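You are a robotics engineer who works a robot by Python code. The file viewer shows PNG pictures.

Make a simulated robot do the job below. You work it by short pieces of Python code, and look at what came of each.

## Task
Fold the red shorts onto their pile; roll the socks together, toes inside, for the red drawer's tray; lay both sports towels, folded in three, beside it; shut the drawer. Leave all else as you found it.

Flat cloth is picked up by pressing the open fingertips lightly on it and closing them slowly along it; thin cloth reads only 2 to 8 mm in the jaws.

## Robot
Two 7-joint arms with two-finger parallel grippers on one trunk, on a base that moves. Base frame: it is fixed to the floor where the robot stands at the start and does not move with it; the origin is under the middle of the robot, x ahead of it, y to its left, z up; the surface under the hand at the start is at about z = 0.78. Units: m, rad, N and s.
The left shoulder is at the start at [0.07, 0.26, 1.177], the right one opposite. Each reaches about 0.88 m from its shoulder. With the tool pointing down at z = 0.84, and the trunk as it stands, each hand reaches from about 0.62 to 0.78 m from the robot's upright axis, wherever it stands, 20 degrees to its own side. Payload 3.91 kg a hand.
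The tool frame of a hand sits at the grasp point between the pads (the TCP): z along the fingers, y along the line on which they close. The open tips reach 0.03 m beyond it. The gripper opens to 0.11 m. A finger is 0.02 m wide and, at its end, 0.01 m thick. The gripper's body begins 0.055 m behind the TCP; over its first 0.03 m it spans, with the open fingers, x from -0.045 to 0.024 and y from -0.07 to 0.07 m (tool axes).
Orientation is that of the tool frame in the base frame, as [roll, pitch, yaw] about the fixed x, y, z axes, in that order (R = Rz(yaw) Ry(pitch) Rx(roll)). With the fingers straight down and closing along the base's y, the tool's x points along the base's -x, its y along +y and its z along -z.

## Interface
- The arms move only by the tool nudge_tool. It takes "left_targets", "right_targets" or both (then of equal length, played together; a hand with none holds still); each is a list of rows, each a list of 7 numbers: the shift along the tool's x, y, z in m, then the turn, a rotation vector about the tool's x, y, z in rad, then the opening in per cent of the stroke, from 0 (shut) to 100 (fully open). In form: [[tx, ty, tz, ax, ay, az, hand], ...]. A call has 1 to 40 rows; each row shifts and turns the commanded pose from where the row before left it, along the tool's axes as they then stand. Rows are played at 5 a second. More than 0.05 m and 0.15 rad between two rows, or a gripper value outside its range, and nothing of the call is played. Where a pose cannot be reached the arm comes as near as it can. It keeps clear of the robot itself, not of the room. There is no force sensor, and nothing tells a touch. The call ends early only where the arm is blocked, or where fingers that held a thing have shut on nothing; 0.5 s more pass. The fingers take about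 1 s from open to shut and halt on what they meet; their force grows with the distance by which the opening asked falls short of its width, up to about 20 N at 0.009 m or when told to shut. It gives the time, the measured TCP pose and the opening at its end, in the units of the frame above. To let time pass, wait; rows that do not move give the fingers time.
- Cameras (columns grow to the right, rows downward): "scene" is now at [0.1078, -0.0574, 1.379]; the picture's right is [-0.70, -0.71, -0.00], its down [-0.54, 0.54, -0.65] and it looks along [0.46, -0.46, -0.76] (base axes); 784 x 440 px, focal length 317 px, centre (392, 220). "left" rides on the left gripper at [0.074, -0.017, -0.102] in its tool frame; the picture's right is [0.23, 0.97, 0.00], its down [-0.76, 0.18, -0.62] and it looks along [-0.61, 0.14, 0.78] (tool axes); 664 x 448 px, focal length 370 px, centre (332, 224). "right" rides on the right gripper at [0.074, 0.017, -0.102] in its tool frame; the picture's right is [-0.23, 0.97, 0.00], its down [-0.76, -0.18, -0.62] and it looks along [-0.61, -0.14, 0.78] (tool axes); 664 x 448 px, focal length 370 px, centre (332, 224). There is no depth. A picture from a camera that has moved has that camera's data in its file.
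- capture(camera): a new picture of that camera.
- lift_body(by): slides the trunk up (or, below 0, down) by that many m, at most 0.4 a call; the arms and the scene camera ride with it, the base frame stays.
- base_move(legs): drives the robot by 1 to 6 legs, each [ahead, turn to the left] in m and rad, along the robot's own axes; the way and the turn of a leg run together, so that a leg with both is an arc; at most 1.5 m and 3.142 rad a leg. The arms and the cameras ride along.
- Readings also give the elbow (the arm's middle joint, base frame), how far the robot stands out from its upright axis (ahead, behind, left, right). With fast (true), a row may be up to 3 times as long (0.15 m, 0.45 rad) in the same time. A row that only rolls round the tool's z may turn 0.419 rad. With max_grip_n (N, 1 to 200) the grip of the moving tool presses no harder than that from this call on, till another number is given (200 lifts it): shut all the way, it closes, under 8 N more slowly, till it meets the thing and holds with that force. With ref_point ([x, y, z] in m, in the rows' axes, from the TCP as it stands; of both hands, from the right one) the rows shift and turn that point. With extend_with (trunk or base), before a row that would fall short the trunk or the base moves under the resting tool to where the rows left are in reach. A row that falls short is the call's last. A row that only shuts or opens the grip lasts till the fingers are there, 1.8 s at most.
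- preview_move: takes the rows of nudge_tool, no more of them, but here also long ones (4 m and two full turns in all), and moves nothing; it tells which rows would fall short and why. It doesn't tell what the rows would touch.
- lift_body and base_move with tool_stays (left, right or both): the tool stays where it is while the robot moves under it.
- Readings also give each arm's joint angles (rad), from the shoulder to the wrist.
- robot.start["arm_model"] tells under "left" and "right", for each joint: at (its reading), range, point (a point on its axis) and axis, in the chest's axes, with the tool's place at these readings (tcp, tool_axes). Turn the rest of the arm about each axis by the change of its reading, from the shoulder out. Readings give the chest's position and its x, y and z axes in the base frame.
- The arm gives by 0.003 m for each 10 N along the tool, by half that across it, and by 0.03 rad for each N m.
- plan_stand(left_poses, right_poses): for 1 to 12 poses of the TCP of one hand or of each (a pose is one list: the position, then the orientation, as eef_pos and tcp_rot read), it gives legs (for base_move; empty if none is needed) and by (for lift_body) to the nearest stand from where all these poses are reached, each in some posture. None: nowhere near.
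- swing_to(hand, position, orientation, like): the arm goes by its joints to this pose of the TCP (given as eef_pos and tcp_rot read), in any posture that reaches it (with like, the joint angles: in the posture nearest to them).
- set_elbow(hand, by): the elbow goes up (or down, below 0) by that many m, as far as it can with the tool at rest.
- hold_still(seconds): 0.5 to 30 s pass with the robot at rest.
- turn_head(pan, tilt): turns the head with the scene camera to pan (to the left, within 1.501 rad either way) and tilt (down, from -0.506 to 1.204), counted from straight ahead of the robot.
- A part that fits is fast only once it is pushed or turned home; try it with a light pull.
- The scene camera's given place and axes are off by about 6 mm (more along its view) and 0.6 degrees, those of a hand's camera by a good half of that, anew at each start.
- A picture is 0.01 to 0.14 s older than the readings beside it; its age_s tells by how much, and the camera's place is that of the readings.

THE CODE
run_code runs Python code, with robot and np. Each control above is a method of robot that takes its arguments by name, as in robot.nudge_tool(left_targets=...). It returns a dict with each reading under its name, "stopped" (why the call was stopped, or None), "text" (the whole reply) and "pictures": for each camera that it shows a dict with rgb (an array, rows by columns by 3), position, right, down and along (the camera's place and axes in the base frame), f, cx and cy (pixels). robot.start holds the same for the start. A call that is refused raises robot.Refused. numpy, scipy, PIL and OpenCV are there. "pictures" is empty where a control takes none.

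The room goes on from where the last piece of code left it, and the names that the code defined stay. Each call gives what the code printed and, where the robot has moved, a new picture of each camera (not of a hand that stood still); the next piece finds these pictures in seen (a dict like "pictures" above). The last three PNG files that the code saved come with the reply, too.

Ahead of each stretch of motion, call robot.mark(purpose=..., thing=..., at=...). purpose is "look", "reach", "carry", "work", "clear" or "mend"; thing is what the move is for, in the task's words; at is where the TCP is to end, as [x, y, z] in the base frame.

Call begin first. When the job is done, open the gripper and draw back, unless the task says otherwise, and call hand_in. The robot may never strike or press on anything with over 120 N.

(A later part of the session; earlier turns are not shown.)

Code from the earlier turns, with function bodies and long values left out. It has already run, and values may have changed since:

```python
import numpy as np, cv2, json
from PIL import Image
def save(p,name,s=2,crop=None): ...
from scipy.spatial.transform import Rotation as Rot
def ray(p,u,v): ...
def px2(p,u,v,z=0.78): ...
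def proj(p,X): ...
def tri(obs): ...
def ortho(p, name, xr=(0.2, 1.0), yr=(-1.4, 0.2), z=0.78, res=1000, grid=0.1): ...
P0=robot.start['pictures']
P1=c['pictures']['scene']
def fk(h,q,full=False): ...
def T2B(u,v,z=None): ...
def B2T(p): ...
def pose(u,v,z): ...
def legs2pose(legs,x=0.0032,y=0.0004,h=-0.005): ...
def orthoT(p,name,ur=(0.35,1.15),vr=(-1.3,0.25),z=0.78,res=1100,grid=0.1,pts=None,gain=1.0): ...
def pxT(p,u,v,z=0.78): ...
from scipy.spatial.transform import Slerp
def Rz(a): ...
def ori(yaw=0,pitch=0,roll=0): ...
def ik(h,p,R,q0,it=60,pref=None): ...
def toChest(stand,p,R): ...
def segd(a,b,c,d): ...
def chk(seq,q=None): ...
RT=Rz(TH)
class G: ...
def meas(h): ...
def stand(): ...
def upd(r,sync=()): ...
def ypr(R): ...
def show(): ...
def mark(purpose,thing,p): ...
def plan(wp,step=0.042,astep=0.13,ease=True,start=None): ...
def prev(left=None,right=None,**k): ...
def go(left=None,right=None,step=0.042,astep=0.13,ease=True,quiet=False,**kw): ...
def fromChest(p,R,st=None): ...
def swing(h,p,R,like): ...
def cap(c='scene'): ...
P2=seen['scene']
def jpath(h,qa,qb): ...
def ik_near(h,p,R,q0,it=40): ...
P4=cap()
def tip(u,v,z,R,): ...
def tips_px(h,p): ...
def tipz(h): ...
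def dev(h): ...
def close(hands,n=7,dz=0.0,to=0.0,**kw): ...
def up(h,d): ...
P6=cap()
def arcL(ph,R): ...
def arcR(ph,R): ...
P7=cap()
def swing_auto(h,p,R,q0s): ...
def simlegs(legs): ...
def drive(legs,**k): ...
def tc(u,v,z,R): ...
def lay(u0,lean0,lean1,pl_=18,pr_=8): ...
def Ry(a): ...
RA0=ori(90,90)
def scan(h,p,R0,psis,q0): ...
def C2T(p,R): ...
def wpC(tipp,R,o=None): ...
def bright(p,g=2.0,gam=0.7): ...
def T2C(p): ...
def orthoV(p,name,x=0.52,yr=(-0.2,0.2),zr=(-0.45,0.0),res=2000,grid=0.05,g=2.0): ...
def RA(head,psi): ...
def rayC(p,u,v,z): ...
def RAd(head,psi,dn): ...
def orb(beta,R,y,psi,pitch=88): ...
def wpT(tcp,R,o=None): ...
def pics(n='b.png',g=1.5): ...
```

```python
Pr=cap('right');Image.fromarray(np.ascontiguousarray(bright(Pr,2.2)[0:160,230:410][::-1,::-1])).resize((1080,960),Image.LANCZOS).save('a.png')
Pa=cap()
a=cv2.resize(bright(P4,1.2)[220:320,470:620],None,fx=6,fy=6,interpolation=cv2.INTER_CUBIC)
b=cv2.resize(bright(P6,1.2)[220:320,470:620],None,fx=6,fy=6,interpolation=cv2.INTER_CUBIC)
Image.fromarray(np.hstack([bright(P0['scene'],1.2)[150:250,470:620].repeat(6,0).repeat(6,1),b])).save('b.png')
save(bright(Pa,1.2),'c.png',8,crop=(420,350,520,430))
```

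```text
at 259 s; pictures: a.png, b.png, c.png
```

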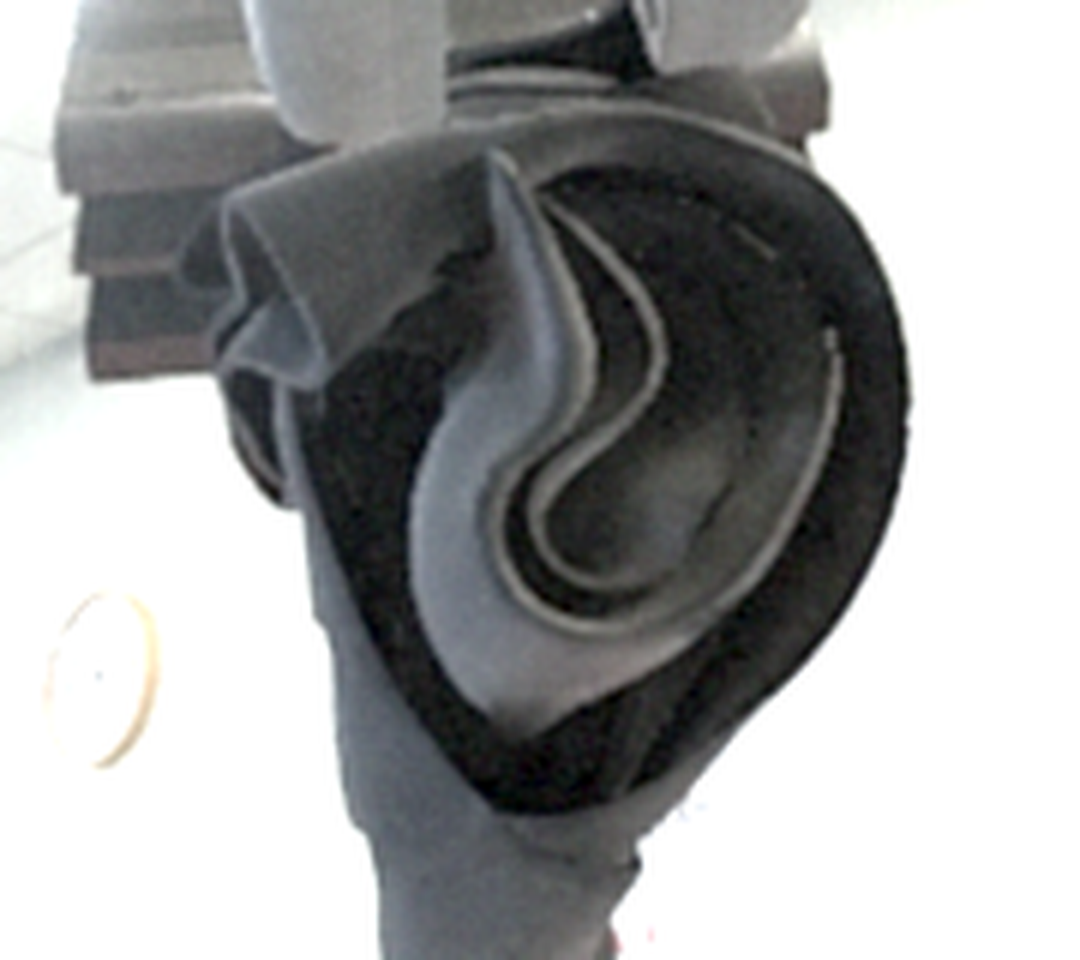

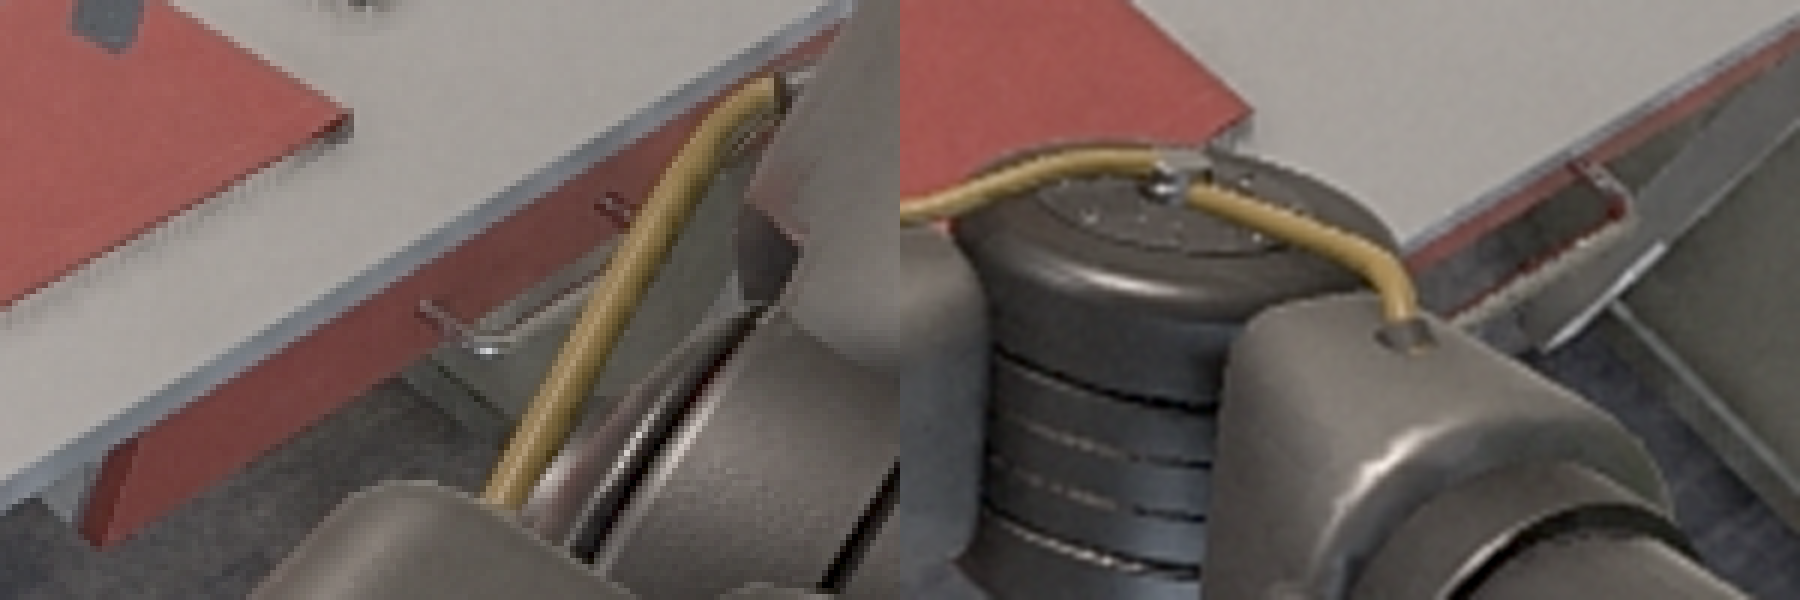

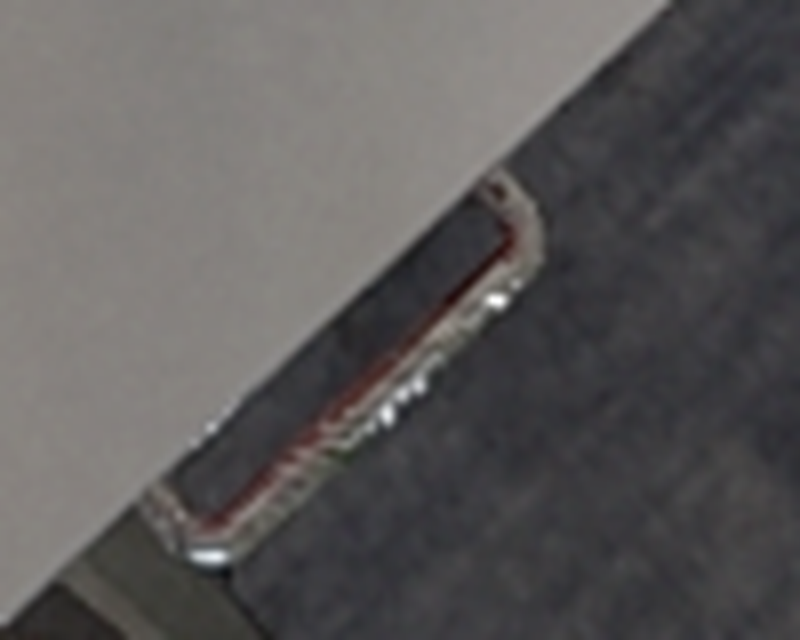

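```python
X,e=tri([(P0['scene'],550.3,207.3),(Pa,445.6,418.1),(P7,537,330)]);print('handle L',B2T(X).round(3),e)
X,e=tri([(P6,590.3,254.7),(Pa,486,380.6),(P7,570.5,298)]);print('handle R',B2T(X).round(3),e)
def onU(p,u,v,U):
    d=RT.T@ray(p,u,v);o=B2T(p['position']);return o+d*(U-o[0])/d[0]
for nm,q in (('front bottom left',(470+100/6,150+548/6)),('post L',(470+422/6,150+305/6)),('post R',(470+603/6,150+203/6))):
    print(nm,[onU(P0['scene'],*q,U).round(3) for U in (0.41,0.42)])
print('table edge low',onU(P0['scene'],470+300/6,150+348/6,0.412).round(3))
```

```text
handle L [ 0.39  -0.772  0.69 ] [array([-0.4,  0.2]), array([0.4, 1. ]), array([-0., -1.])]
handle R [ 0.39  -0.902  0.699] [array([0.5, 0.3]), array([-0.1,  0.1]), array([-0.4, -0.4])]
front bottom left [array([ 0.41 , -0.542,  0.671]), array([ 0.42 , -0.559,  0.647])]
post L [array([ 0.41 , -0.738,  0.72 ]), array([ 0.42 , -0.762,  0.698])]
post R [array([ 0.41 , -0.878,  0.714]), array([ 0.42 , -0.907,  0.692])]
table edge low [ 0.412 -0.645  0.744]
at 259 s; pictures: none, as the robot has not moved
```

```python
mark('reach','red drawer',[0.31,-0.77,0.72])
drive([[-0.37,-8]])
upd(robot.lift_body(by=-0.14),('left','right'))
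def hpose(head,dn,side):
    # fingers level, closing vertically; camera on the left (side=1) or right
    return Rz(np.radians(head))@Ry(dn)@Rot.from_euler('x',np.radians(90*side)).as_matrix()@ori(0,90)
for s in (1,-1):
    RH=hpose(-28,12,s);print(s,RH.round(2).tolist())
    pre=np.array([0.375,-0.825,0.697])-RH[:,2]*0.075
    pl_,Rl_=fromChest([0.47,0.17,-0.29],ori(90,-25))
    midR=Slerp([0,1],Rot.from_matrix([G.cmd['right'][1],RH]))(0.5).as_matrix()
    prev(left=[((G.cmd['left'][0]+pl_)/2+[0,0,0.01],Rl_),(pl_,Rl_)],right=[((G.cmd['right'][0]+pre)/2+[-0.02,0,0],midR,40),(pre,RH,45)])
```

```text
-> 0.085 -0.28 -53.3
t 261.9 stand [  0.09   -0.278 -54.017   1.356]
  left [ 0.3846 -0.7205  1.0257] [ 35.8 -25.2  -0.1] open 0.0144 dev [0. 0. 0.] q [ 1.71  0.12 -2.17  1.59 -0.54  0.16 -1.62] elb [ 0.58 -0.48  1.39]
  right [ 0.2367 -0.8297  1.0202] [125.4  81.9 -89.4] open 0.0126 dev [0. 0. 0.] q [ 0.76  0.72 -1.01  1.2  -0.85  1.01  0.25] elb [-0.14 -0.8   1.15]
STOPPED: the arm was blocked; the commanded pose is now the measured one
1 [[0.47, 0.18, 0.86], [0.88, -0.1, -0.46], [-0.0, 0.98, -0.21]]
17 rows: every row is in reach
-1 [[-0.47, -0.18, 0.86], [-0.88, 0.1, -0.46], [-0.0, -0.98, -0.21]]
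14 rows: every row is in reach
at 264 s; pictures: scene, right, left
```

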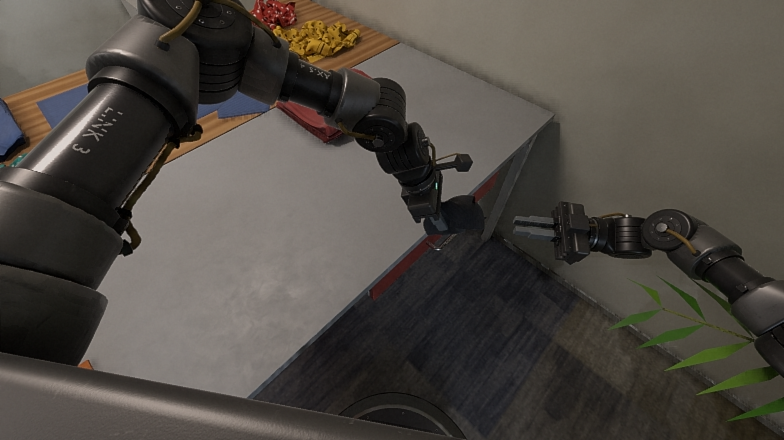

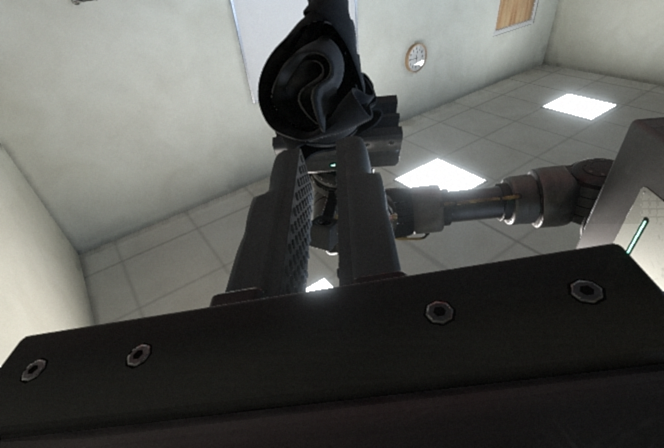

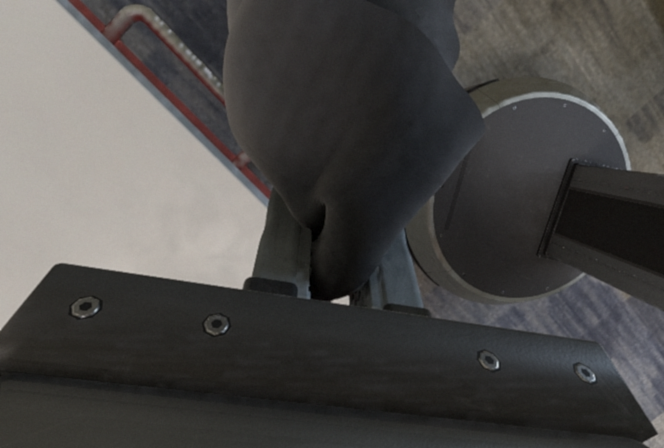

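```python
show();print(G.st['text'])
Pb=cap()
# where the frond's points measured earlier should appear now
for q in ([0.01,-0.76,0.87],[-0.02,-0.8,0.93]): print(proj(Pb,T2B(*q))[0].round(1))
save(bright(Pb,1.2),'a.png',4,crop=(540,170,784,440))
```

```text
t 264.1 stand [  0.09   -0.278 -54.017   1.236]
  left [ 0.3829 -0.7192  0.8988] [ 35.8 -25.2  -0.2] open 0.0144 dev [0. 0. 0.] q [ 1.69  0.12 -2.17  1.58 -0.54  0.15 -1.62] elb [ 0.58 -0.48  1.26]
  right [ 0.2358 -0.8291  0.8944] [125.3  81.9 -89.3] open 0.0126 dev [0. 0. 0.] q [ 0.77  0.71 -1.03  1.18 -0.85  1.02  0.23] elb [-0.13 -0.8   1.03]
time: 264.1
left_eef_pos: [0.2345, -0.7803, 0.8988]
left_tcp_rot: [-3.138, -0.44, -2.714]
left_opening: 0.0144
left_joint angles: [1.693, 0.119, -2.175, 1.578, -0.538, 0.152, -1.623]
left_elbow: [0.473, -0.584, 1.265]
right_eef_pos: [0.0688, -0.8592, 0.8944]
right_tcp_rot: [-1.583, 1.429, -1.152]
right_opening: 0.0126
right_joint angles: [0.771, 0.714, -1.033, 1.176, -0.848, 1.023, 0.232]
right_elbow: [-0.289, -0.76, 1.03]
trunk travel left (down, up): [-0.745, 0.195]
robot x, y, heading: [0.0342, -0.2901, -1.14]
stands out: [0.59, 0.28, 0.35, 0.57]
chest position: [0.0338, -0.2913, 1.2363]
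chest axes: [[0.4137, -0.9104, -0.0001], [0.9104, 0.4137, -0.0003], [0.0003, 0.0, 1.0]]
head pan, tilt: [0.148, 0.949]
stopped: the arm was blocked; the commanded pose is now the measured one
[613.7 332.1]
[663.9 316.2]
at 265 s; pictures: a.png
```

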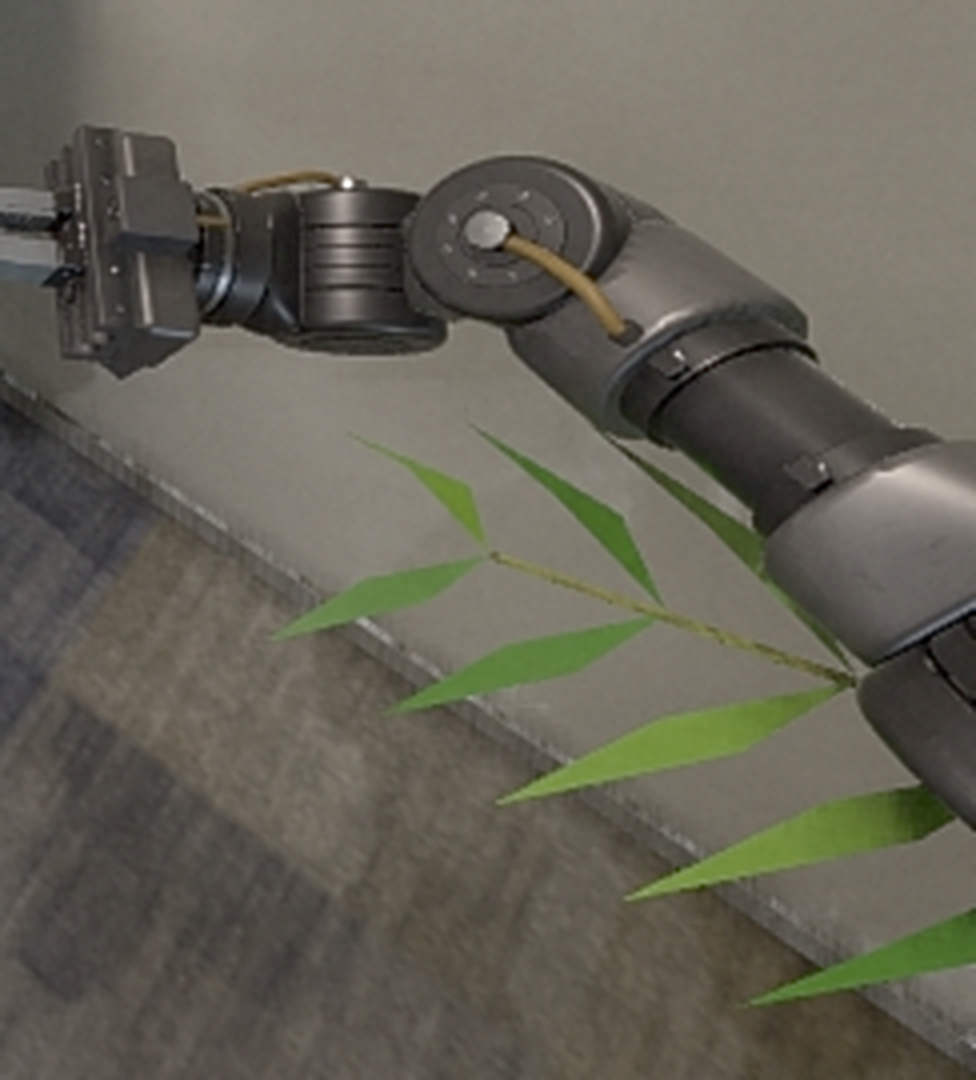

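```python
a=cv2.resize(bright(P1,1.3)[60:240,470:784],None,fx=5,fy=5,interpolation=cv2.INTER_CUBIC)
b=cv2.resize(bright(P2,1.3)[90:270,470:784],None,fx=5,fy=5,interpolation=cv2.INTER_CUBIC)
Image.fromarray(a).save('a.png');Image.fromarray(b).save('b.png')
PL=[]
for a,b in [((484,196),(609,329)),((501,195),(637,348)),((518,195),(665,371)),((536,195),(696,395)),((553,199),(727,421)),((502,172.5),(663,309)),((523,169),(705,323)),((545,164),(753,340)),((481,173),(627,278)),((502,162),(658,276))]:
    X,e=tri([(P1,*a),(Pb,*b)]);PL.append(B2T(X));print(B2T(X).round(3),e)
```

```text
[ 0.016 -0.759  0.873] [array([-1.1,  0.3]), array([1.9, 0.5])]
[-0.022 -0.745  0.895] [array([-1. ,  0.3]), array([1.8, 0.5])]
[-0.057 -0.725  0.917] [array([-1.1,  0.4]), array([2.2, 0.6])]
[-0.091 -0.711  0.935] [array([-1.4,  0.6]), array([3.2, 1. ])]
[-0.128 -0.705  0.936] [array([-1. ,  0.4]), array([2.4, 0.7])]
[-0.023 -0.831  0.907] [array([ 0.1, -0.1]), array([-0.4, -0.1])]
[-0.074 -0.842  0.92 ] [array([ 0.4, -0.2]), array([-0.9, -0.2])]
[-0.121 -0.842  0.944] [array([ 0.3, -0.2]), array([-1. , -0.2])]
[ 0.027 -0.898  0.851] [array([-0.5,  0.2]), array([0.8, 0.1])]
[-0.018 -0.929  0.874] [array([-3.7,  1.2]), array([7.2, 1.5])]
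at 265 s; pictures: a.png, b.png
```

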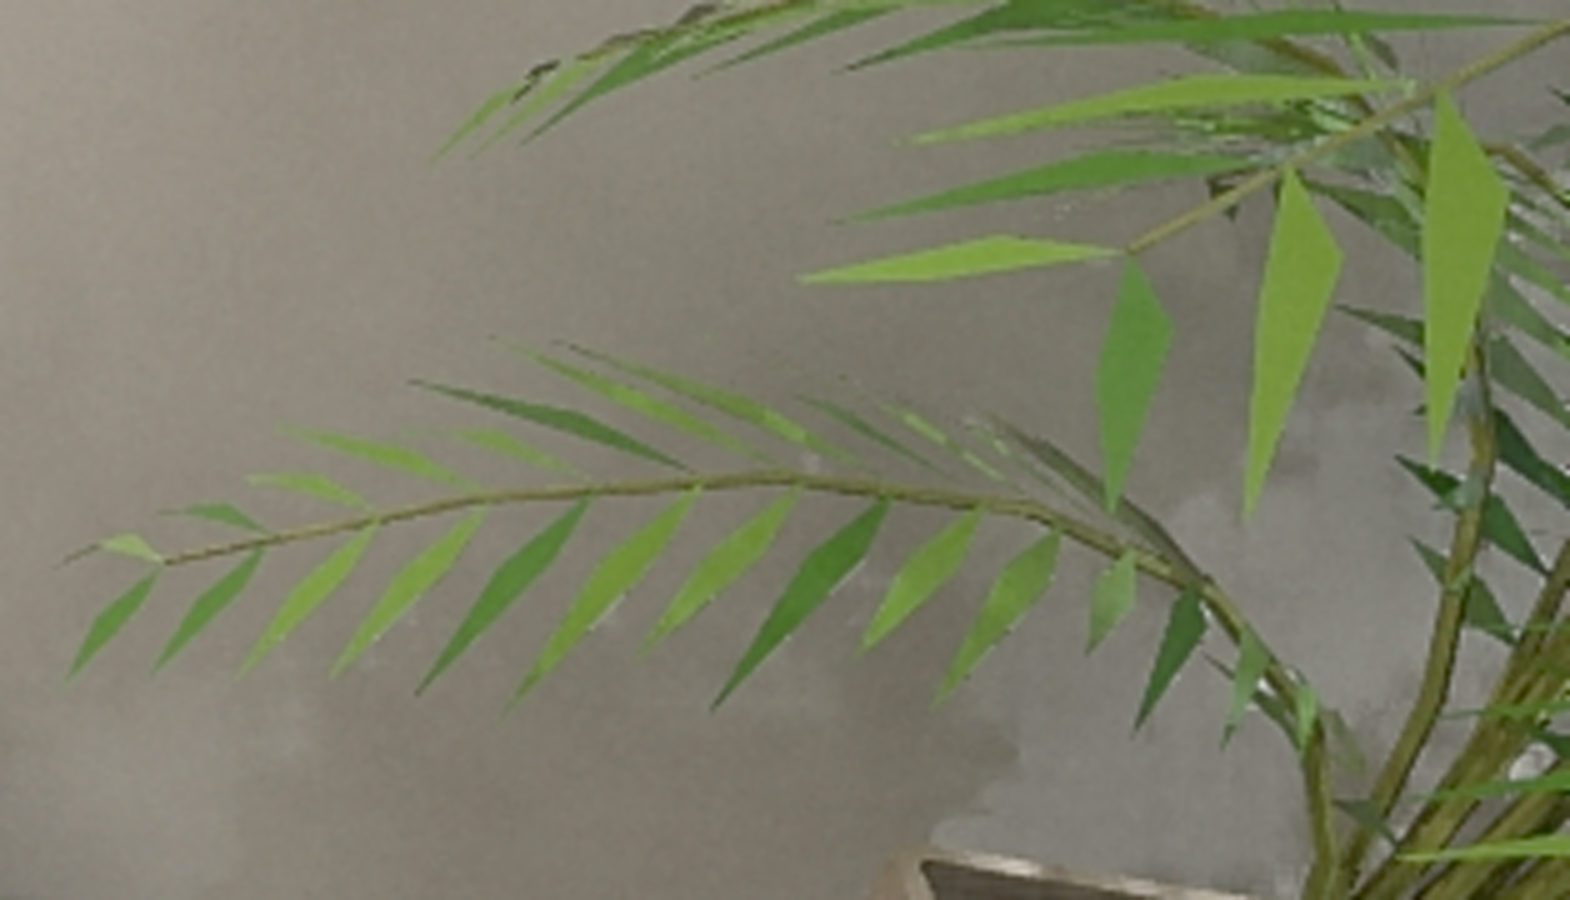

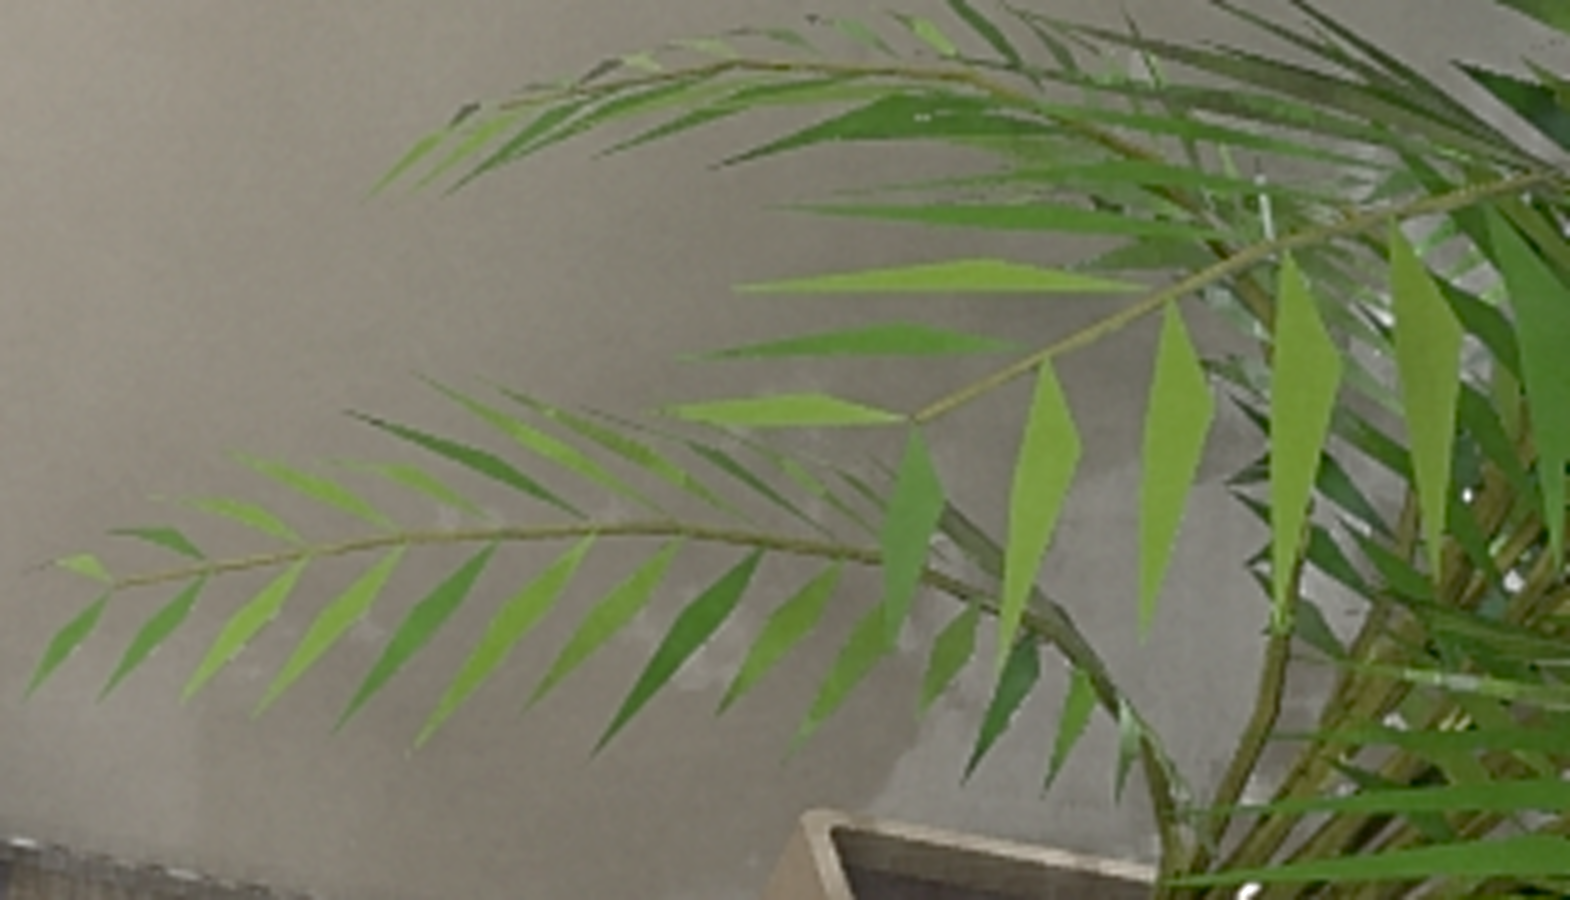

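```python
def f1(x,y): return (470+x/5,60+y/5)
def f2(x,y): return (470+x/5,90+y/5)
for a,b in [((1128,252),(912,420)),((797,280),(650,411)),((1112,515),(888,655)),((1247,522),(1000,680)),((1435,472),(1142,645)),((840,222),(680,358)),((895,143),(733,290)),((1440,92),(1168,298)),((508,712),(412,752)),((712,712),(592,758)),((935,705),(795,748)),((790,480),(680,530)),((1060,528),(890,560)),((430,162),(365,200)),((525,143),(445,196)),((835,72),(712,168))]:
    X,e=tri([(P1,*f1(*a)),(P2,*f2(*b))]);PL.append(B2T(X));print(B2T(X).round(3),e)
PL=np.array(PL)
```

```text
[-0.257 -0.662  1.177] [array([-0.2, -0. ]), array([0.2, 0. ])]
[-0.193 -0.708  1.139] [array([0.3, 0.1]), array([-0.2, -0.1])]
[-0.252 -0.585  1.128] [array([-0.5, -0.2]), array([0.4, 0.2])]
[-0.272 -0.564  1.142] [array([0.7, 0.2]), array([-0.5, -0.3])]
[-0.304 -0.568  1.161] [array([-0.3, -0.1]), array([0.3, 0.1])]
[-0.202 -0.726  1.155] [array([-0.6, -0.1]), array([0.5, 0.1])]
[-0.217 -0.75   1.175] [array([-0.,  0.]), array([ 0.1, -0. ])]
[-0.321 -0.688  1.222] [array([-0.2, -0. ]), array([0.2, 0. ])]
[-0.162 -0.688  0.949] [array([-0.1, -0. ]), array([0.1, 0. ])]
[-0.237 -0.691  0.963] [array([0., 0.]), array([-0., -0.])]
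[-0.337 -0.734  0.955] [array([0.2, 0.1]), array([-0.1, -0.1])]
[-0.294 -0.853  0.988] [array([0.6, 0.2]), array([-0.5, -0.2])]
[-0.407 -0.863  0.979] [array([-3. , -1.4]), array([2.6, 1.4])]
[-0.144 -1.11   1.027] [array([0.1, 0. ]), array([-0.1, -0. ])]
[-0.176 -1.054  1.062] [array([-0.1, -0. ]), array([0.1, 0. ])]
[-0.267 -0.954  1.139] [array([0.1, 0. ]), array([-0.1, -0. ])]
at 265 s; pictures: none, as the robot has not moved
```

```python
# densify the frond model: rachis to leaflet tips
def seg(a,b,n=6): return [np.array(a)+(np.array(b)-np.array(a))*t for t in np.linspace(0,1,n)]
PP=list(PL)
for tp in PL[[0,1,2,3,4,18,19,20]]:
    base=np.array([tp[0]-0.05,-0.845,min(0.99,0.907+(-0.023-(tp[0]-0.05))*0.33)]);PP+=seg(tp,base);PP+=seg(base,[tp[0],2*base[1]-tp[1],tp[2]])
for tp in PL[[11,12,13,14,15,16]]: PP+=seg(tp,PL[10]+(PL[17]-PL[10])*0.3)
PP=np.array(PP)
def armpts(h,q=None,st=None):
    st=st or stand();pos,R,pts,ax=fk(h,np.array(G.st[h+'_joint angles'] if q is None else q),True)
    ch=np.array([pts[1],pts[3],pts[4],pts[5],pos-R[:,2]*0.07,pos+R[:,2]*0.03])
    return ch@Rz(np.radians(st[2])).T+[st[0],st[1],st[3]]
def clear(h='right',q=None,st=None):
    ch=armpts(h,q,st);P=np.array([p for i in range(5) for p in seg(ch[i],ch[i+1],10)])
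    d=np.linalg.norm(P[:,None]-PP[None],axis=-1);i,j=np.unravel_index(d.argmin(),d.shape);return round(d.min()-0.06,3),P[i].round(2)
print(clear())
pl_,Rl_=fromChest([0.50,0.20,-0.29],ori(90,-25))
mark('mend','red drawer',[0.36,-0.78,0.96])
pr_,Rr_=G.cmd['right']
L=[(pl_*0.5+G.cmd['left'][0]*0.5+[0,0,0.01],Rl_),(pl_,Rl_)]
Rr=[(pr_+[0.015,0.01,0.045],Rz(np.radians(-10))@Rr_),(pr_+[0.08,0.04,0.07],Rz(np.radians(-30))@Rr_)]
q=np.array(G.st['right_joint angles'])
for p,R in Rr:
    q,e=ik_near('right',*toChest(stand(),p,R),q);print(q.round(2),clear('right',q),armpts('right',q)[1].round(2))
r=prev(left=L,right=Rr,step=0.03)
```

```text
(np.float64(0.009), array([ 0.07, -0.94,  0.92]))
[ 0.54  0.75 -0.67  1.51 -0.74  0.69  0.47] (np.float64(-0.016), array([-0.18, -0.77,  1.  ])) [-0.18 -0.77  1.  ]
[ 0.35  0.6  -0.53  1.83 -0.49  0.12  0.58] (np.float64(-0.05), array([-0.14, -0.72,  0.95])) [-0.16 -0.71  0.94]
9 rows: every row is in reach
at 265 s; pictures: scene
```

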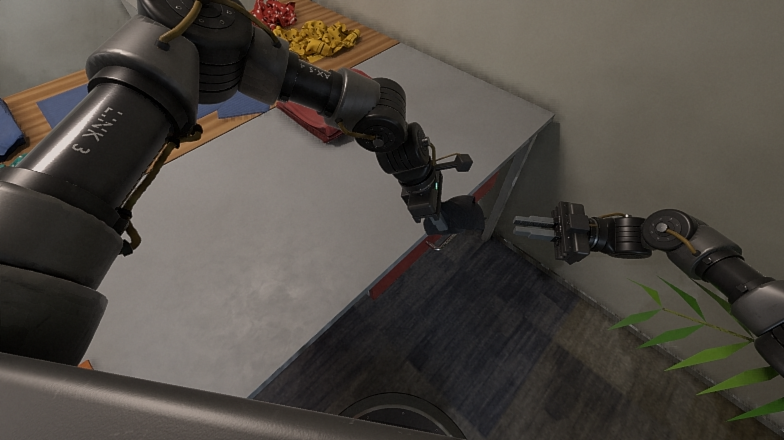

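```python
s=stand()
for dz in (0,0.02,0.04,0.06): print('up',dz,clear(st=(s[0],s[1],s[2],s[3]+dz)))
for dth in (5,10,20,30,40):
    st=(s[0],s[1],s[2]+dth,s[3]+0.04);print('turn',dth,clear(st=st),armpts('right',st=st).round(2).tolist()[1:])
# elbow-low posture at the handle for the final stand
for st in [(s[0],s[1],-24,1.276),(s[0],s[1],-40,1.276),(s[0],s[1],-56,1.276),(s[0],s[1],-56,1.22)]:
    print(st);q=np.array([0.1,0.1,0.0,1.2,0.0,0.3,-1.57])
    RH=hpose(-50,15,-1)
    for uu in (0.33,0.375,0.25,0.15,0.06):
        q,e=ik_near('right',*toChest(st,[uu,-0.80,0.697],RH),q);print('  ',uu,round(e,3),q.round(2),clear('right',q,st),armpts('right',q,st)[1].round(2))
```

```text
up 0 (np.float64(0.009), array([ 0.07, -0.94,  0.92]))
up 0.02 (np.float64(0.021), array([ 0.08, -0.94,  0.92]))
up 0.04 (np.float64(0.019), array([-0.11, -0.7 ,  1.14]))
up 0.06 (np.float64(0.016), array([-0.12, -0.73,  1.14]))
turn 5 (np.float64(0.056), array([-0.08, -0.71,  1.14])) [[-0.09, -0.82, 1.07], [0.1, -0.95, 1.0], [0.14, -0.94, 0.93], [0.23, -0.86, 0.93], [0.31, -0.79, 0.93]]
turn 10 (np.float64(0.089), array([ 0.  , -0.86,  1.05])) [[-0.04, -0.83, 1.07], [0.15, -0.94, 1.0], [0.2, -0.93, 0.93], [0.28, -0.84, 0.93], [0.35, -0.77, 0.93]]
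turn 20 (np.float64(0.124), array([ 0.06, -0.85,  1.07])) [[0.06, -0.85, 1.07], [0.27, -0.92, 1.0], [0.31, -0.9, 0.93], [0.38, -0.8, 0.93], [0.43, -0.72, 0.93]]
turn 30 (np.float64(0.185), array([ 0.16, -0.84,  1.07])) [[0.16, -0.84, 1.07], [0.38, -0.88, 1.0], [0.42, -0.85, 0.93], [0.47, -0.74, 0.93], [0.51, -0.65, 0.93]]
turn 40 (np.float64(0.254), array([ 0.24, -0.79,  1.09])) [[0.26, -0.82, 1.07], [0.48, -0.82, 1.0], [0.51, -0.79, 0.93], [0.54, -0.67, 0.93], [0.56, -0.57, 0.93]]
(np.float64(0.09038099776704855), np.float64(-0.27777495431127835), -24, 1.276)
   0.33 0.0 [-0.24 -0.09  0.2   1.4   0.24  0.16 -1.51] (np.float64(0.161), array([ 0.11, -0.57,  0.82])) [ 0.   -0.49  0.9 ]
   0.375 0.0 [-0.14 -0.12  0.18  1.32  0.27  0.16 -1.55] (np.float64(0.178), array([ 0.12, -0.55,  0.85])) [ 0.04 -0.5   0.9 ]
   0.25 0.0 [-0.41 -0.05  0.24  1.49  0.2   0.2  -1.43] (np.float64(0.132), array([ 0.1 , -0.62,  0.77])) [-0.06 -0.48  0.92]
   0.15 0.0 [-0.58 -0.    0.3   1.52  0.15  0.31 -1.31] (np.float64(0.099), array([ 0.05, -0.68,  0.74])) [-0.12 -0.48  0.94]
   0.06 0.0 [-0.71  0.04  0.37  1.47  0.12  0.46 -1.2 ] (np.float64(0.095), array([-0.01, -0.72,  0.73])) [-0.17 -0.48  0.97]
(np.float64(0.09038099776704855), np.float64(-0.27777495431127835), -40, 1.276)
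   0.33 0.0 [-0.09 -0.13  0.02  1.24  0.17  0.17 -1.63] (np.float64(0.163), array([ 0.11, -0.57,  0.82])) [ 0.01 -0.48  0.9 ]
   0.375 0.0 [ 0.01 -0.17  0.01  1.13  0.21  0.19 -1.66] (np.float64(0.179), array([ 0.14, -0.56,  0.84])) [ 0.05 -0.5   0.9 ]
   0.25 0.0 [-0.24 -0.05  0.05  1.39  0.12  0.16 -1.55] (np.float64(0.132), array([ 0.1 , -0.62,  0.77])) [-0.06 -0.47  0.9 ]
   0.15 0.0 [-0.42  0.05  0.13  1.49  0.05  0.22 -1.44] (np.float64(0.099), array([ 0.05, -0.68,  0.74])) [-0.13 -0.46  0.92]
   0.06 0.0 [-0.55  0.14  0.2   1.5   0.01  0.33 -1.33] (np.float64(0.095), array([-0.01, -0.72,  0.73])) [-0.19 -0.46  0.94]
(np.float64(0.09038099776704855), np.float64(-0.27777495431127835), -56, 1.276)
   0.33 0.0 [ 0.08 -0.21 -0.14  1.    0.11  0.21 -1.72] (np.float64(0.162), array([ 0.12, -0.57,  0.82])) [ 0.01 -0.48  0.91]
   0.375 0.0 [ 0.19 -0.27 -0.14  0.82  0.15  0.28 -1.74] (np.float64(0.172), array([-0.05, -0.49,  1.2 ])) [ 0.06 -0.5   0.92]
   0.25 0.0 [-0.08 -0.09 -0.12  1.22  0.04  0.15 -1.66] (np.float64(0.132), array([ 0.1 , -0.62,  0.77])) [-0.05 -0.46  0.9 ]
   0.15 0.0 [-0.23  0.05 -0.06  1.38 -0.04  0.16 -1.55] (np.float64(0.099), array([ 0.05, -0.68,  0.74])) [-0.13 -0.45  0.9 ]
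   0.06 0.0 [-0.35  0.18  0.02  1.44 -0.11  0.23 -1.44] (np.float64(0.095), array([-0.01, -0.72,  0.73])) [-0.2  -0.44  0.92]
(np.float64(0.09038099776704855), np.float64(-0.27777495431127835), -56, 1.22)
   0.33 0.0 [-0.   -0.21 -0.17  1.29  0.12  0.   -1.75] (np.float64(0.152), array([-0.08, -0.48,  1.18])) [-0.   -0.46  0.85]
   0.375 0.0 [ 0.09 -0.27 -0.18  1.15  0.17  0.05 -1.78] (np.float64(0.155), array([-0.07, -0.48,  1.18])) [ 0.04 -0.47  0.86]
   0.25 0.0 [-0.14 -0.09 -0.13  1.48  0.04 -0.04 -1.67] (np.float64(0.137), array([ 0.12, -0.64,  0.75])) [-0.07 -0.44  0.84]
   0.15 0.0 [-0.29  0.06 -0.05  1.63 -0.05 -0.02 -1.54] (np.float64(0.099), array([ 0.05, -0.68,  0.74])) [-0.15 -0.43  0.85]
   0.06 0.0 [-0.42  0.19  0.05  1.68 -0.12  0.06 -1.41] (np.float64(0.095), array([-0.01, -0.72,  0.73])) [-0.21 -0.42  0.87]
at 265 s; pictures: none, as the robot has not moved
```

```python
mark('mend','red drawer',[0.485,-0.71,0.93])
upd(robot.lift_body(by=0.035),('left','right'))
drive([[0,30]])
pl_,Rl_=fromChest([0.47,0.17,-0.33],ori(90,-25))
go(left=[(pl_,Rl_)],step=0.035);print(clear())
RH=hpose(-50,15,-1)
qa=np.array(G.st['right_joint angles'])
for tgt in ([0.30,-0.73,0.715],[0.29,-0.72,0.80],[0.30,-0.72,0.86]):
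    q,e=ik_near('right',*toChest(stand(),tgt,RH),[-0.2,-0.02,0.1,1.4,0.24,0.16,-1.51]);print(tgt,q.round(2),round(e,4))
    for t in np.linspace(0,1,7):
        qq=qa+(q-qa)*t;ch=armpts('right',qq);print('   ',clear('right',qq)[0],'elb',ch[1].round(2),'wr',ch[3].round(2),'tip',ch[5].round(2))
```

```text
-> 0.09 -0.278 -24.0
t 272.9 stand [  0.089  -0.274 -25.026   1.27 ]
  left [ 0.5607 -0.5197  0.934 ] [ 65.  -25.1  -0.2] open 0.0144 dev [0. 0. 0.] q [ 1.7   0.12 -2.17  1.58 -0.54  0.15 -1.62] elb [ 0.61 -0.21  1.3 ]
  right [ 0.4878 -0.6876  0.9293] [155.3  81.8 -89.8] open 0.0126 dev [0. 0. 0.] q [ 0.77  0.72 -1.03  1.18 -0.84  1.02  0.24] elb [ 0.15 -0.85  1.06]
t 274.7 stand [  0.09   -0.274 -25.026   1.267]
  left [ 0.5876 -0.3177  0.9401] [ 65.1 -25.2  -0.2] open 0.0144 dev [0.4 1.6 0.1] q [ 1.74  0.66 -2.19  1.99 -0.63  0.05 -1.88] elb [ 0.64 -0.01  1.3 ]
  right [ 0.4881 -0.6869  0.9296] [154.8  81.8 -89.3] open 0.0126 dev [0.3 0.8 0.3] q [ 0.77  0.72 -1.02  1.19 -0.85  1.02  0.25] elb [ 0.15 -0.85  1.06]
(np.float64(0.17), array([ 0.15, -0.84,  1.06]))
[0.3, -0.73, 0.715] [-0.41 -0.16  0.07  1.6   0.33  0.14 -1.56] 0.0
    0.17 elb [ 0.15 -0.84  1.06] wr [ 0.41 -0.86  0.93] tip [ 0.5  -0.66  0.93]
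    0.122 elb [ 0.14 -0.79  1.  ] wr [ 0.42 -0.78  0.89] tip [ 0.54 -0.59  0.92]
    0.073 elb [ 0.12 -0.73  0.95] wr [ 0.41 -0.71  0.86] tip [ 0.57 -0.57  0.92]
    0.067 elb [ 0.09 -0.66  0.91] wr [ 0.39 -0.66  0.84] tip [ 0.58 -0.59  0.91]
    0.112 elb [ 0.05 -0.59  0.89] wr [ 0.34 -0.63  0.81] tip [ 0.56 -0.64  0.87]
    0.16 elb [ 0.   -0.51  0.89] wr [ 0.28 -0.61  0.78] tip [ 0.47 -0.71  0.79]
    0.2 elb [-0.04 -0.44  0.91] wr [ 0.18 -0.59  0.76] tip [ 0.32 -0.75  0.71]
[0.29, -0.72, 0.8] [-0.52 -0.18  0.03  1.95  0.34 -0.07 -1.66] 0.0
    0.17 elb [ 0.15 -0.84  1.06] wr [ 0.41 -0.86  0.93] tip [ 0.5  -0.66  0.93]
    0.116 elb [ 0.14 -0.79  1.  ] wr [ 0.42 -0.76  0.89] tip [ 0.53 -0.57  0.92]
    0.064 elb [ 0.11 -0.72  0.94] wr [ 0.41 -0.68  0.87] tip [ 0.56 -0.53  0.93]
    0.068 elb [ 0.07 -0.65  0.9 ] wr [ 0.38 -0.63  0.86] tip [ 0.57 -0.54  0.94]
    0.119 elb [ 0.02 -0.57  0.89] wr [ 0.33 -0.6   0.86] tip [ 0.54 -0.6   0.92]
    0.17 elb [-0.03 -0.49  0.9 ] wr [ 0.26 -0.59  0.85] tip [ 0.46 -0.69  0.86]
    0.177 elb [-0.07 -0.41  0.93] wr [ 0.17 -0.58  0.85] tip [ 0.31 -0.74  0.79]
[0.3, -0.72, 0.86] [-0.52 -0.22  0.    2.15  0.37 -0.24 -1.77] 0.0
    0.17 elb [ 0.15 -0.84  1.06] wr [ 0.41 -0.86  0.93] tip [ 0.5  -0.66  0.93]
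    0.116 elb [ 0.14 -0.79  0.99] wr [ 0.42 -0.75  0.9 ] tip [ 0.53 -0.56  0.93]
    0.066 elb [ 0.11 -0.72  0.94] wr [ 0.41 -0.66  0.89] tip [ 0.56 -0.51  0.95]
    0.074 elb [ 0.08 -0.64  0.9 ] wr [ 0.38 -0.61  0.89] tip [ 0.57 -0.52  0.98]
    0.127 elb [ 0.03 -0.56  0.89] wr [ 0.34 -0.58  0.9 ] tip [ 0.55 -0.59  0.97]
    0.179 elb [-0.02 -0.48  0.9 ] wr [ 0.27 -0.58  0.9 ] tip [ 0.47 -0.68  0.92]
    0.184 elb [-0.07 -0.4   0.93] wr [ 0.18 -0.58  0.91] tip [ 0.32 -0.74  0.85]
at 275 s; pictures: scene, right, left
```

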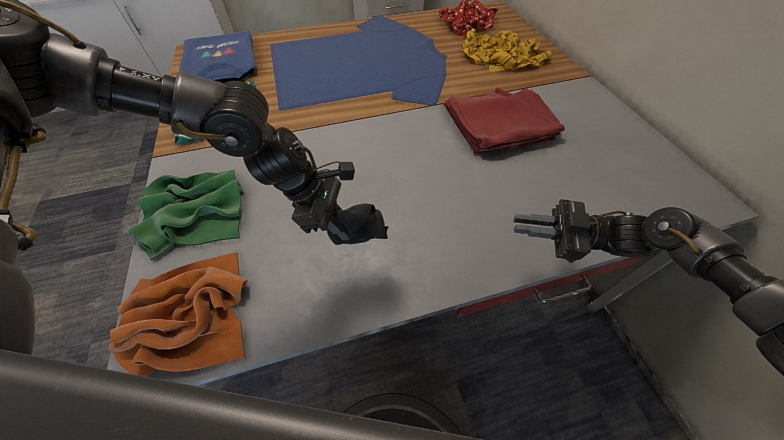

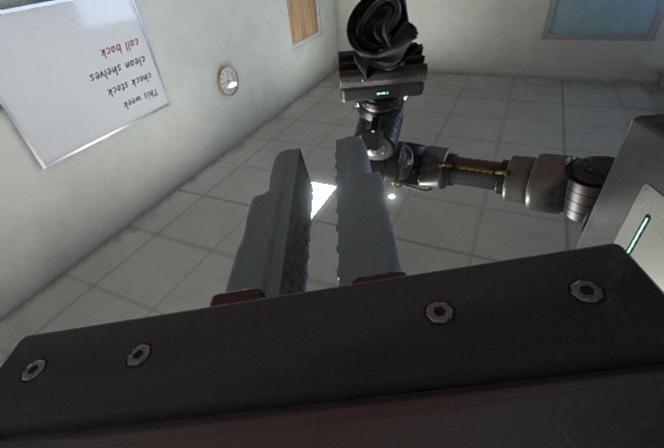

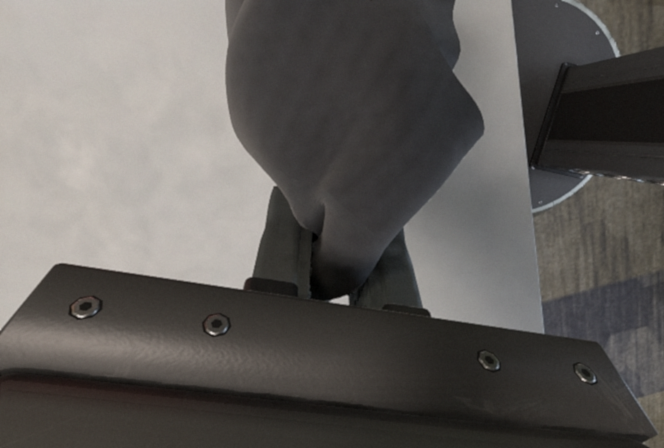

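```python
P11=seen['scene']
mark('reach','red drawer',[0.31,-0.735,0.715])
tgt=np.array([0.31,-0.73,0.855])
q,e=ik_near('right',*toChest(stand(),tgt,RH),[-0.2,-0.02,0.1,1.4,0.24,0.16,-1.51]);print(q.round(2),jpath('right',qa,q)[:2])
try:
    swing('right',tgt,RH,q);show();print(clear())
    pre=np.array([0.378,-0.80,0.695])-RH[:,2]*0.075
    r=prev(right=[(np.array([0.315,-0.735,0.77]),RH,40),(pre,RH,45)],step=0.035)
    if 'every row' in r['text']: go(right=[(np.array([0.315,-0.735,0.77]),RH,40),(pre,RH,45)],step=0.035);print(clear())
except robot.Refused as ex: print('refused',ex)
```

```text
[-0.48 -0.2   0.02  2.12  0.37 -0.25 -1.76] (np.float64(0.1652261059364937), np.float64(0.0))
refused it found no way there; nothing moved
at 275 s; pictures: scene
```

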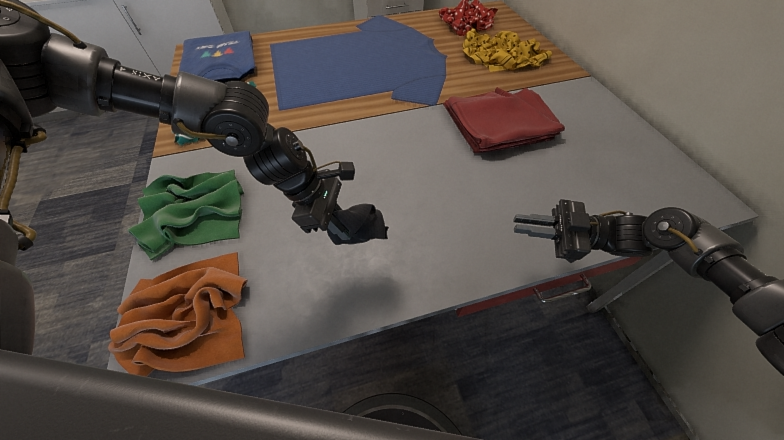

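```python
def simq(h,wps,step=0.04,astep=0.13,q=None,verbose=3):
    q=np.array(G.st[h+'_joint angles'] if q is None else q)
    for i,(p,R,o) in enumerate(plan({h:wps},step,astep)[h][1]):
        q,e=ik_near(h,*toChest(stand(),p,R),q,it=8)
        if i%verbose==0: print(i,round(e,3),q.round(2),clear(h,q)[0],'elb',armpts(h,q)[1].round(2),'wr',armpts(h,q)[3].round(2))
    return q
R0_=G.cmd['right'][1];SR=Slerp([0,1],Rot.from_matrix([R0_,RH]))
pre=np.array([0.378,-0.80,0.695])-RH[:,2]*0.075
W=[(np.array([0.50,-0.62,0.93]),SR(0.4).as_matrix(),20),(np.array([0.44,-0.66,0.90]),SR(0.8).as_matrix(),30),(np.array([0.335,-0.725,0.84]),RH,40),(np.array([0.318,-0.738,0.77]),RH,45),(pre,RH,45)]
simq('right',W);prev(right=W);
```

```text
0 0.0 [ 0.73  0.73 -0.96  1.26 -0.82  0.91  0.28] 0.159 elb [ 0.14 -0.84  1.06] wr [ 0.4  -0.85  0.94]
3 0.0 [ 0.52  0.78 -0.78  1.72 -0.63  0.24  0.41] 0.104 elb [ 0.08 -0.83  1.03] wr [ 0.37 -0.77  0.98]
6 0.0 [ 0.46  0.76 -0.79  2.   -0.5  -0.37  0.37] 0.086 elb [ 0.07 -0.82  1.02] wr [ 0.35 -0.7   1.01]
9 0.0 [ 0.33  0.68 -0.8   2.15 -0.21 -0.9   0.02] 0.053 elb [ 0.06 -0.79  0.98] wr [ 0.32 -0.64  1.02]
12 0.0 [ 0.03  0.34 -0.77  2.18  0.88 -0.95 -1.36] 0.047 elb [ 0.03 -0.65  0.9 ] wr [ 0.3  -0.59  1.  ]
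15 0.0 [-0.17  0.31 -0.74  2.11  1.17 -0.53 -1.64] 0.06 elb [-0.03 -0.61  0.9 ] wr [ 0.24 -0.58  0.93]
18 0.0 [-0.24  0.34 -0.73  1.74  1.15 -0.25 -1.31] 0.049 elb [-0.06 -0.61  0.91] wr [ 0.2  -0.6   0.82]
21 rows: every row is in reach
at 275 s; pictures: scene
```

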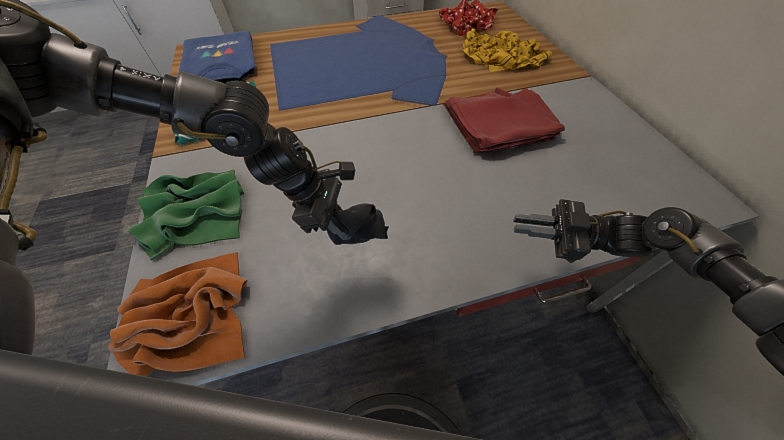

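```python
r=upd(robot.set_elbow(hand='right',by=-0.16),('right',));show();print(clear())
SR=Slerp([0,1],Rot.from_matrix([G.cmd['right'][1],RH]))
W=[(np.array([0.52,-0.62,0.93]),SR(0.4).as_matrix(),20),(np.array([0.46,-0.66,0.90]),SR(0.8).as_matrix(),30),(np.array([0.335,-0.725,0.84]),RH,40),(np.array([0.318,-0.738,0.77]),RH,45),(pre,RH,45)]
simq('right',W);prev(right=W);
```

```text
t 276.4 stand [  0.09   -0.274 -25.026   1.27 ]
  left [ 0.5878 -0.3184  0.9398] [ 65.  -25.2  -0.2] open 0.0144 dev [ 0.6  0.9 -0.2] q [ 1.73  0.66 -2.19  1.99 -0.62  0.04 -1.88] elb [ 0.64 -0.01  1.3 ]
  right [ 0.4882 -0.6868  0.9292] [154.7  81.9 -89.4] open 0.0126 dev [0. 0. 0.] q [ 0.72  0.56 -0.63  0.94 -1.44  0.81 -0.19] elb [ 0.18 -0.81  1.04]
(np.float64(0.177), array([ 0.18, -0.81,  1.04]))
0 0.0 [ 0.66  0.55 -0.52  1.04 -1.39  0.68 -0.1 ] 0.158 elb [ 0.17 -0.8   1.03] wr [ 0.41 -0.85  0.94]
3 0.0 [ 0.4   0.5  -0.28  1.59 -1.12  0.11  0.19] 0.078 elb [ 0.11 -0.76  0.97] wr [ 0.39 -0.77  0.98]
6 0.0 [ 0.29  0.45 -0.29  1.9  -0.94 -0.41  0.21] 0.049 elb [ 0.09 -0.74  0.95] wr [ 0.37 -0.7   1.01]
9 0.0 [ 0.16  0.37 -0.32  2.07 -0.64 -0.88 -0.1 ] 0.039 elb [ 0.07 -0.69  0.92] wr [ 0.35 -0.64  1.02]
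12 0.0 [-0.06  0.11 -0.43  2.13  0.44 -0.96 -1.32] 0.123 elb [ 0.03 -0.57  0.89] wr [ 0.32 -0.6   1.  ]
15 0.0 [-0.24  0.05 -0.43  2.12  0.79 -0.58 -1.71] 0.147 elb [-0.02 -0.52  0.9 ] wr [ 0.27 -0.58  0.95]
18 0.0 [-0.38  0.12 -0.38  1.91  0.82 -0.2  -1.55] 0.129 elb [-0.07 -0.52  0.91] wr [ 0.21 -0.59  0.86]
21 0.0 [-0.28  0.1  -0.35  1.49  0.77  0.01 -1.3 ] 0.129 elb [-0.04 -0.53  0.9 ] wr [ 0.21 -0.6   0.76]
22 rows: every row is in reach
at 276 s; pictures: scene
```

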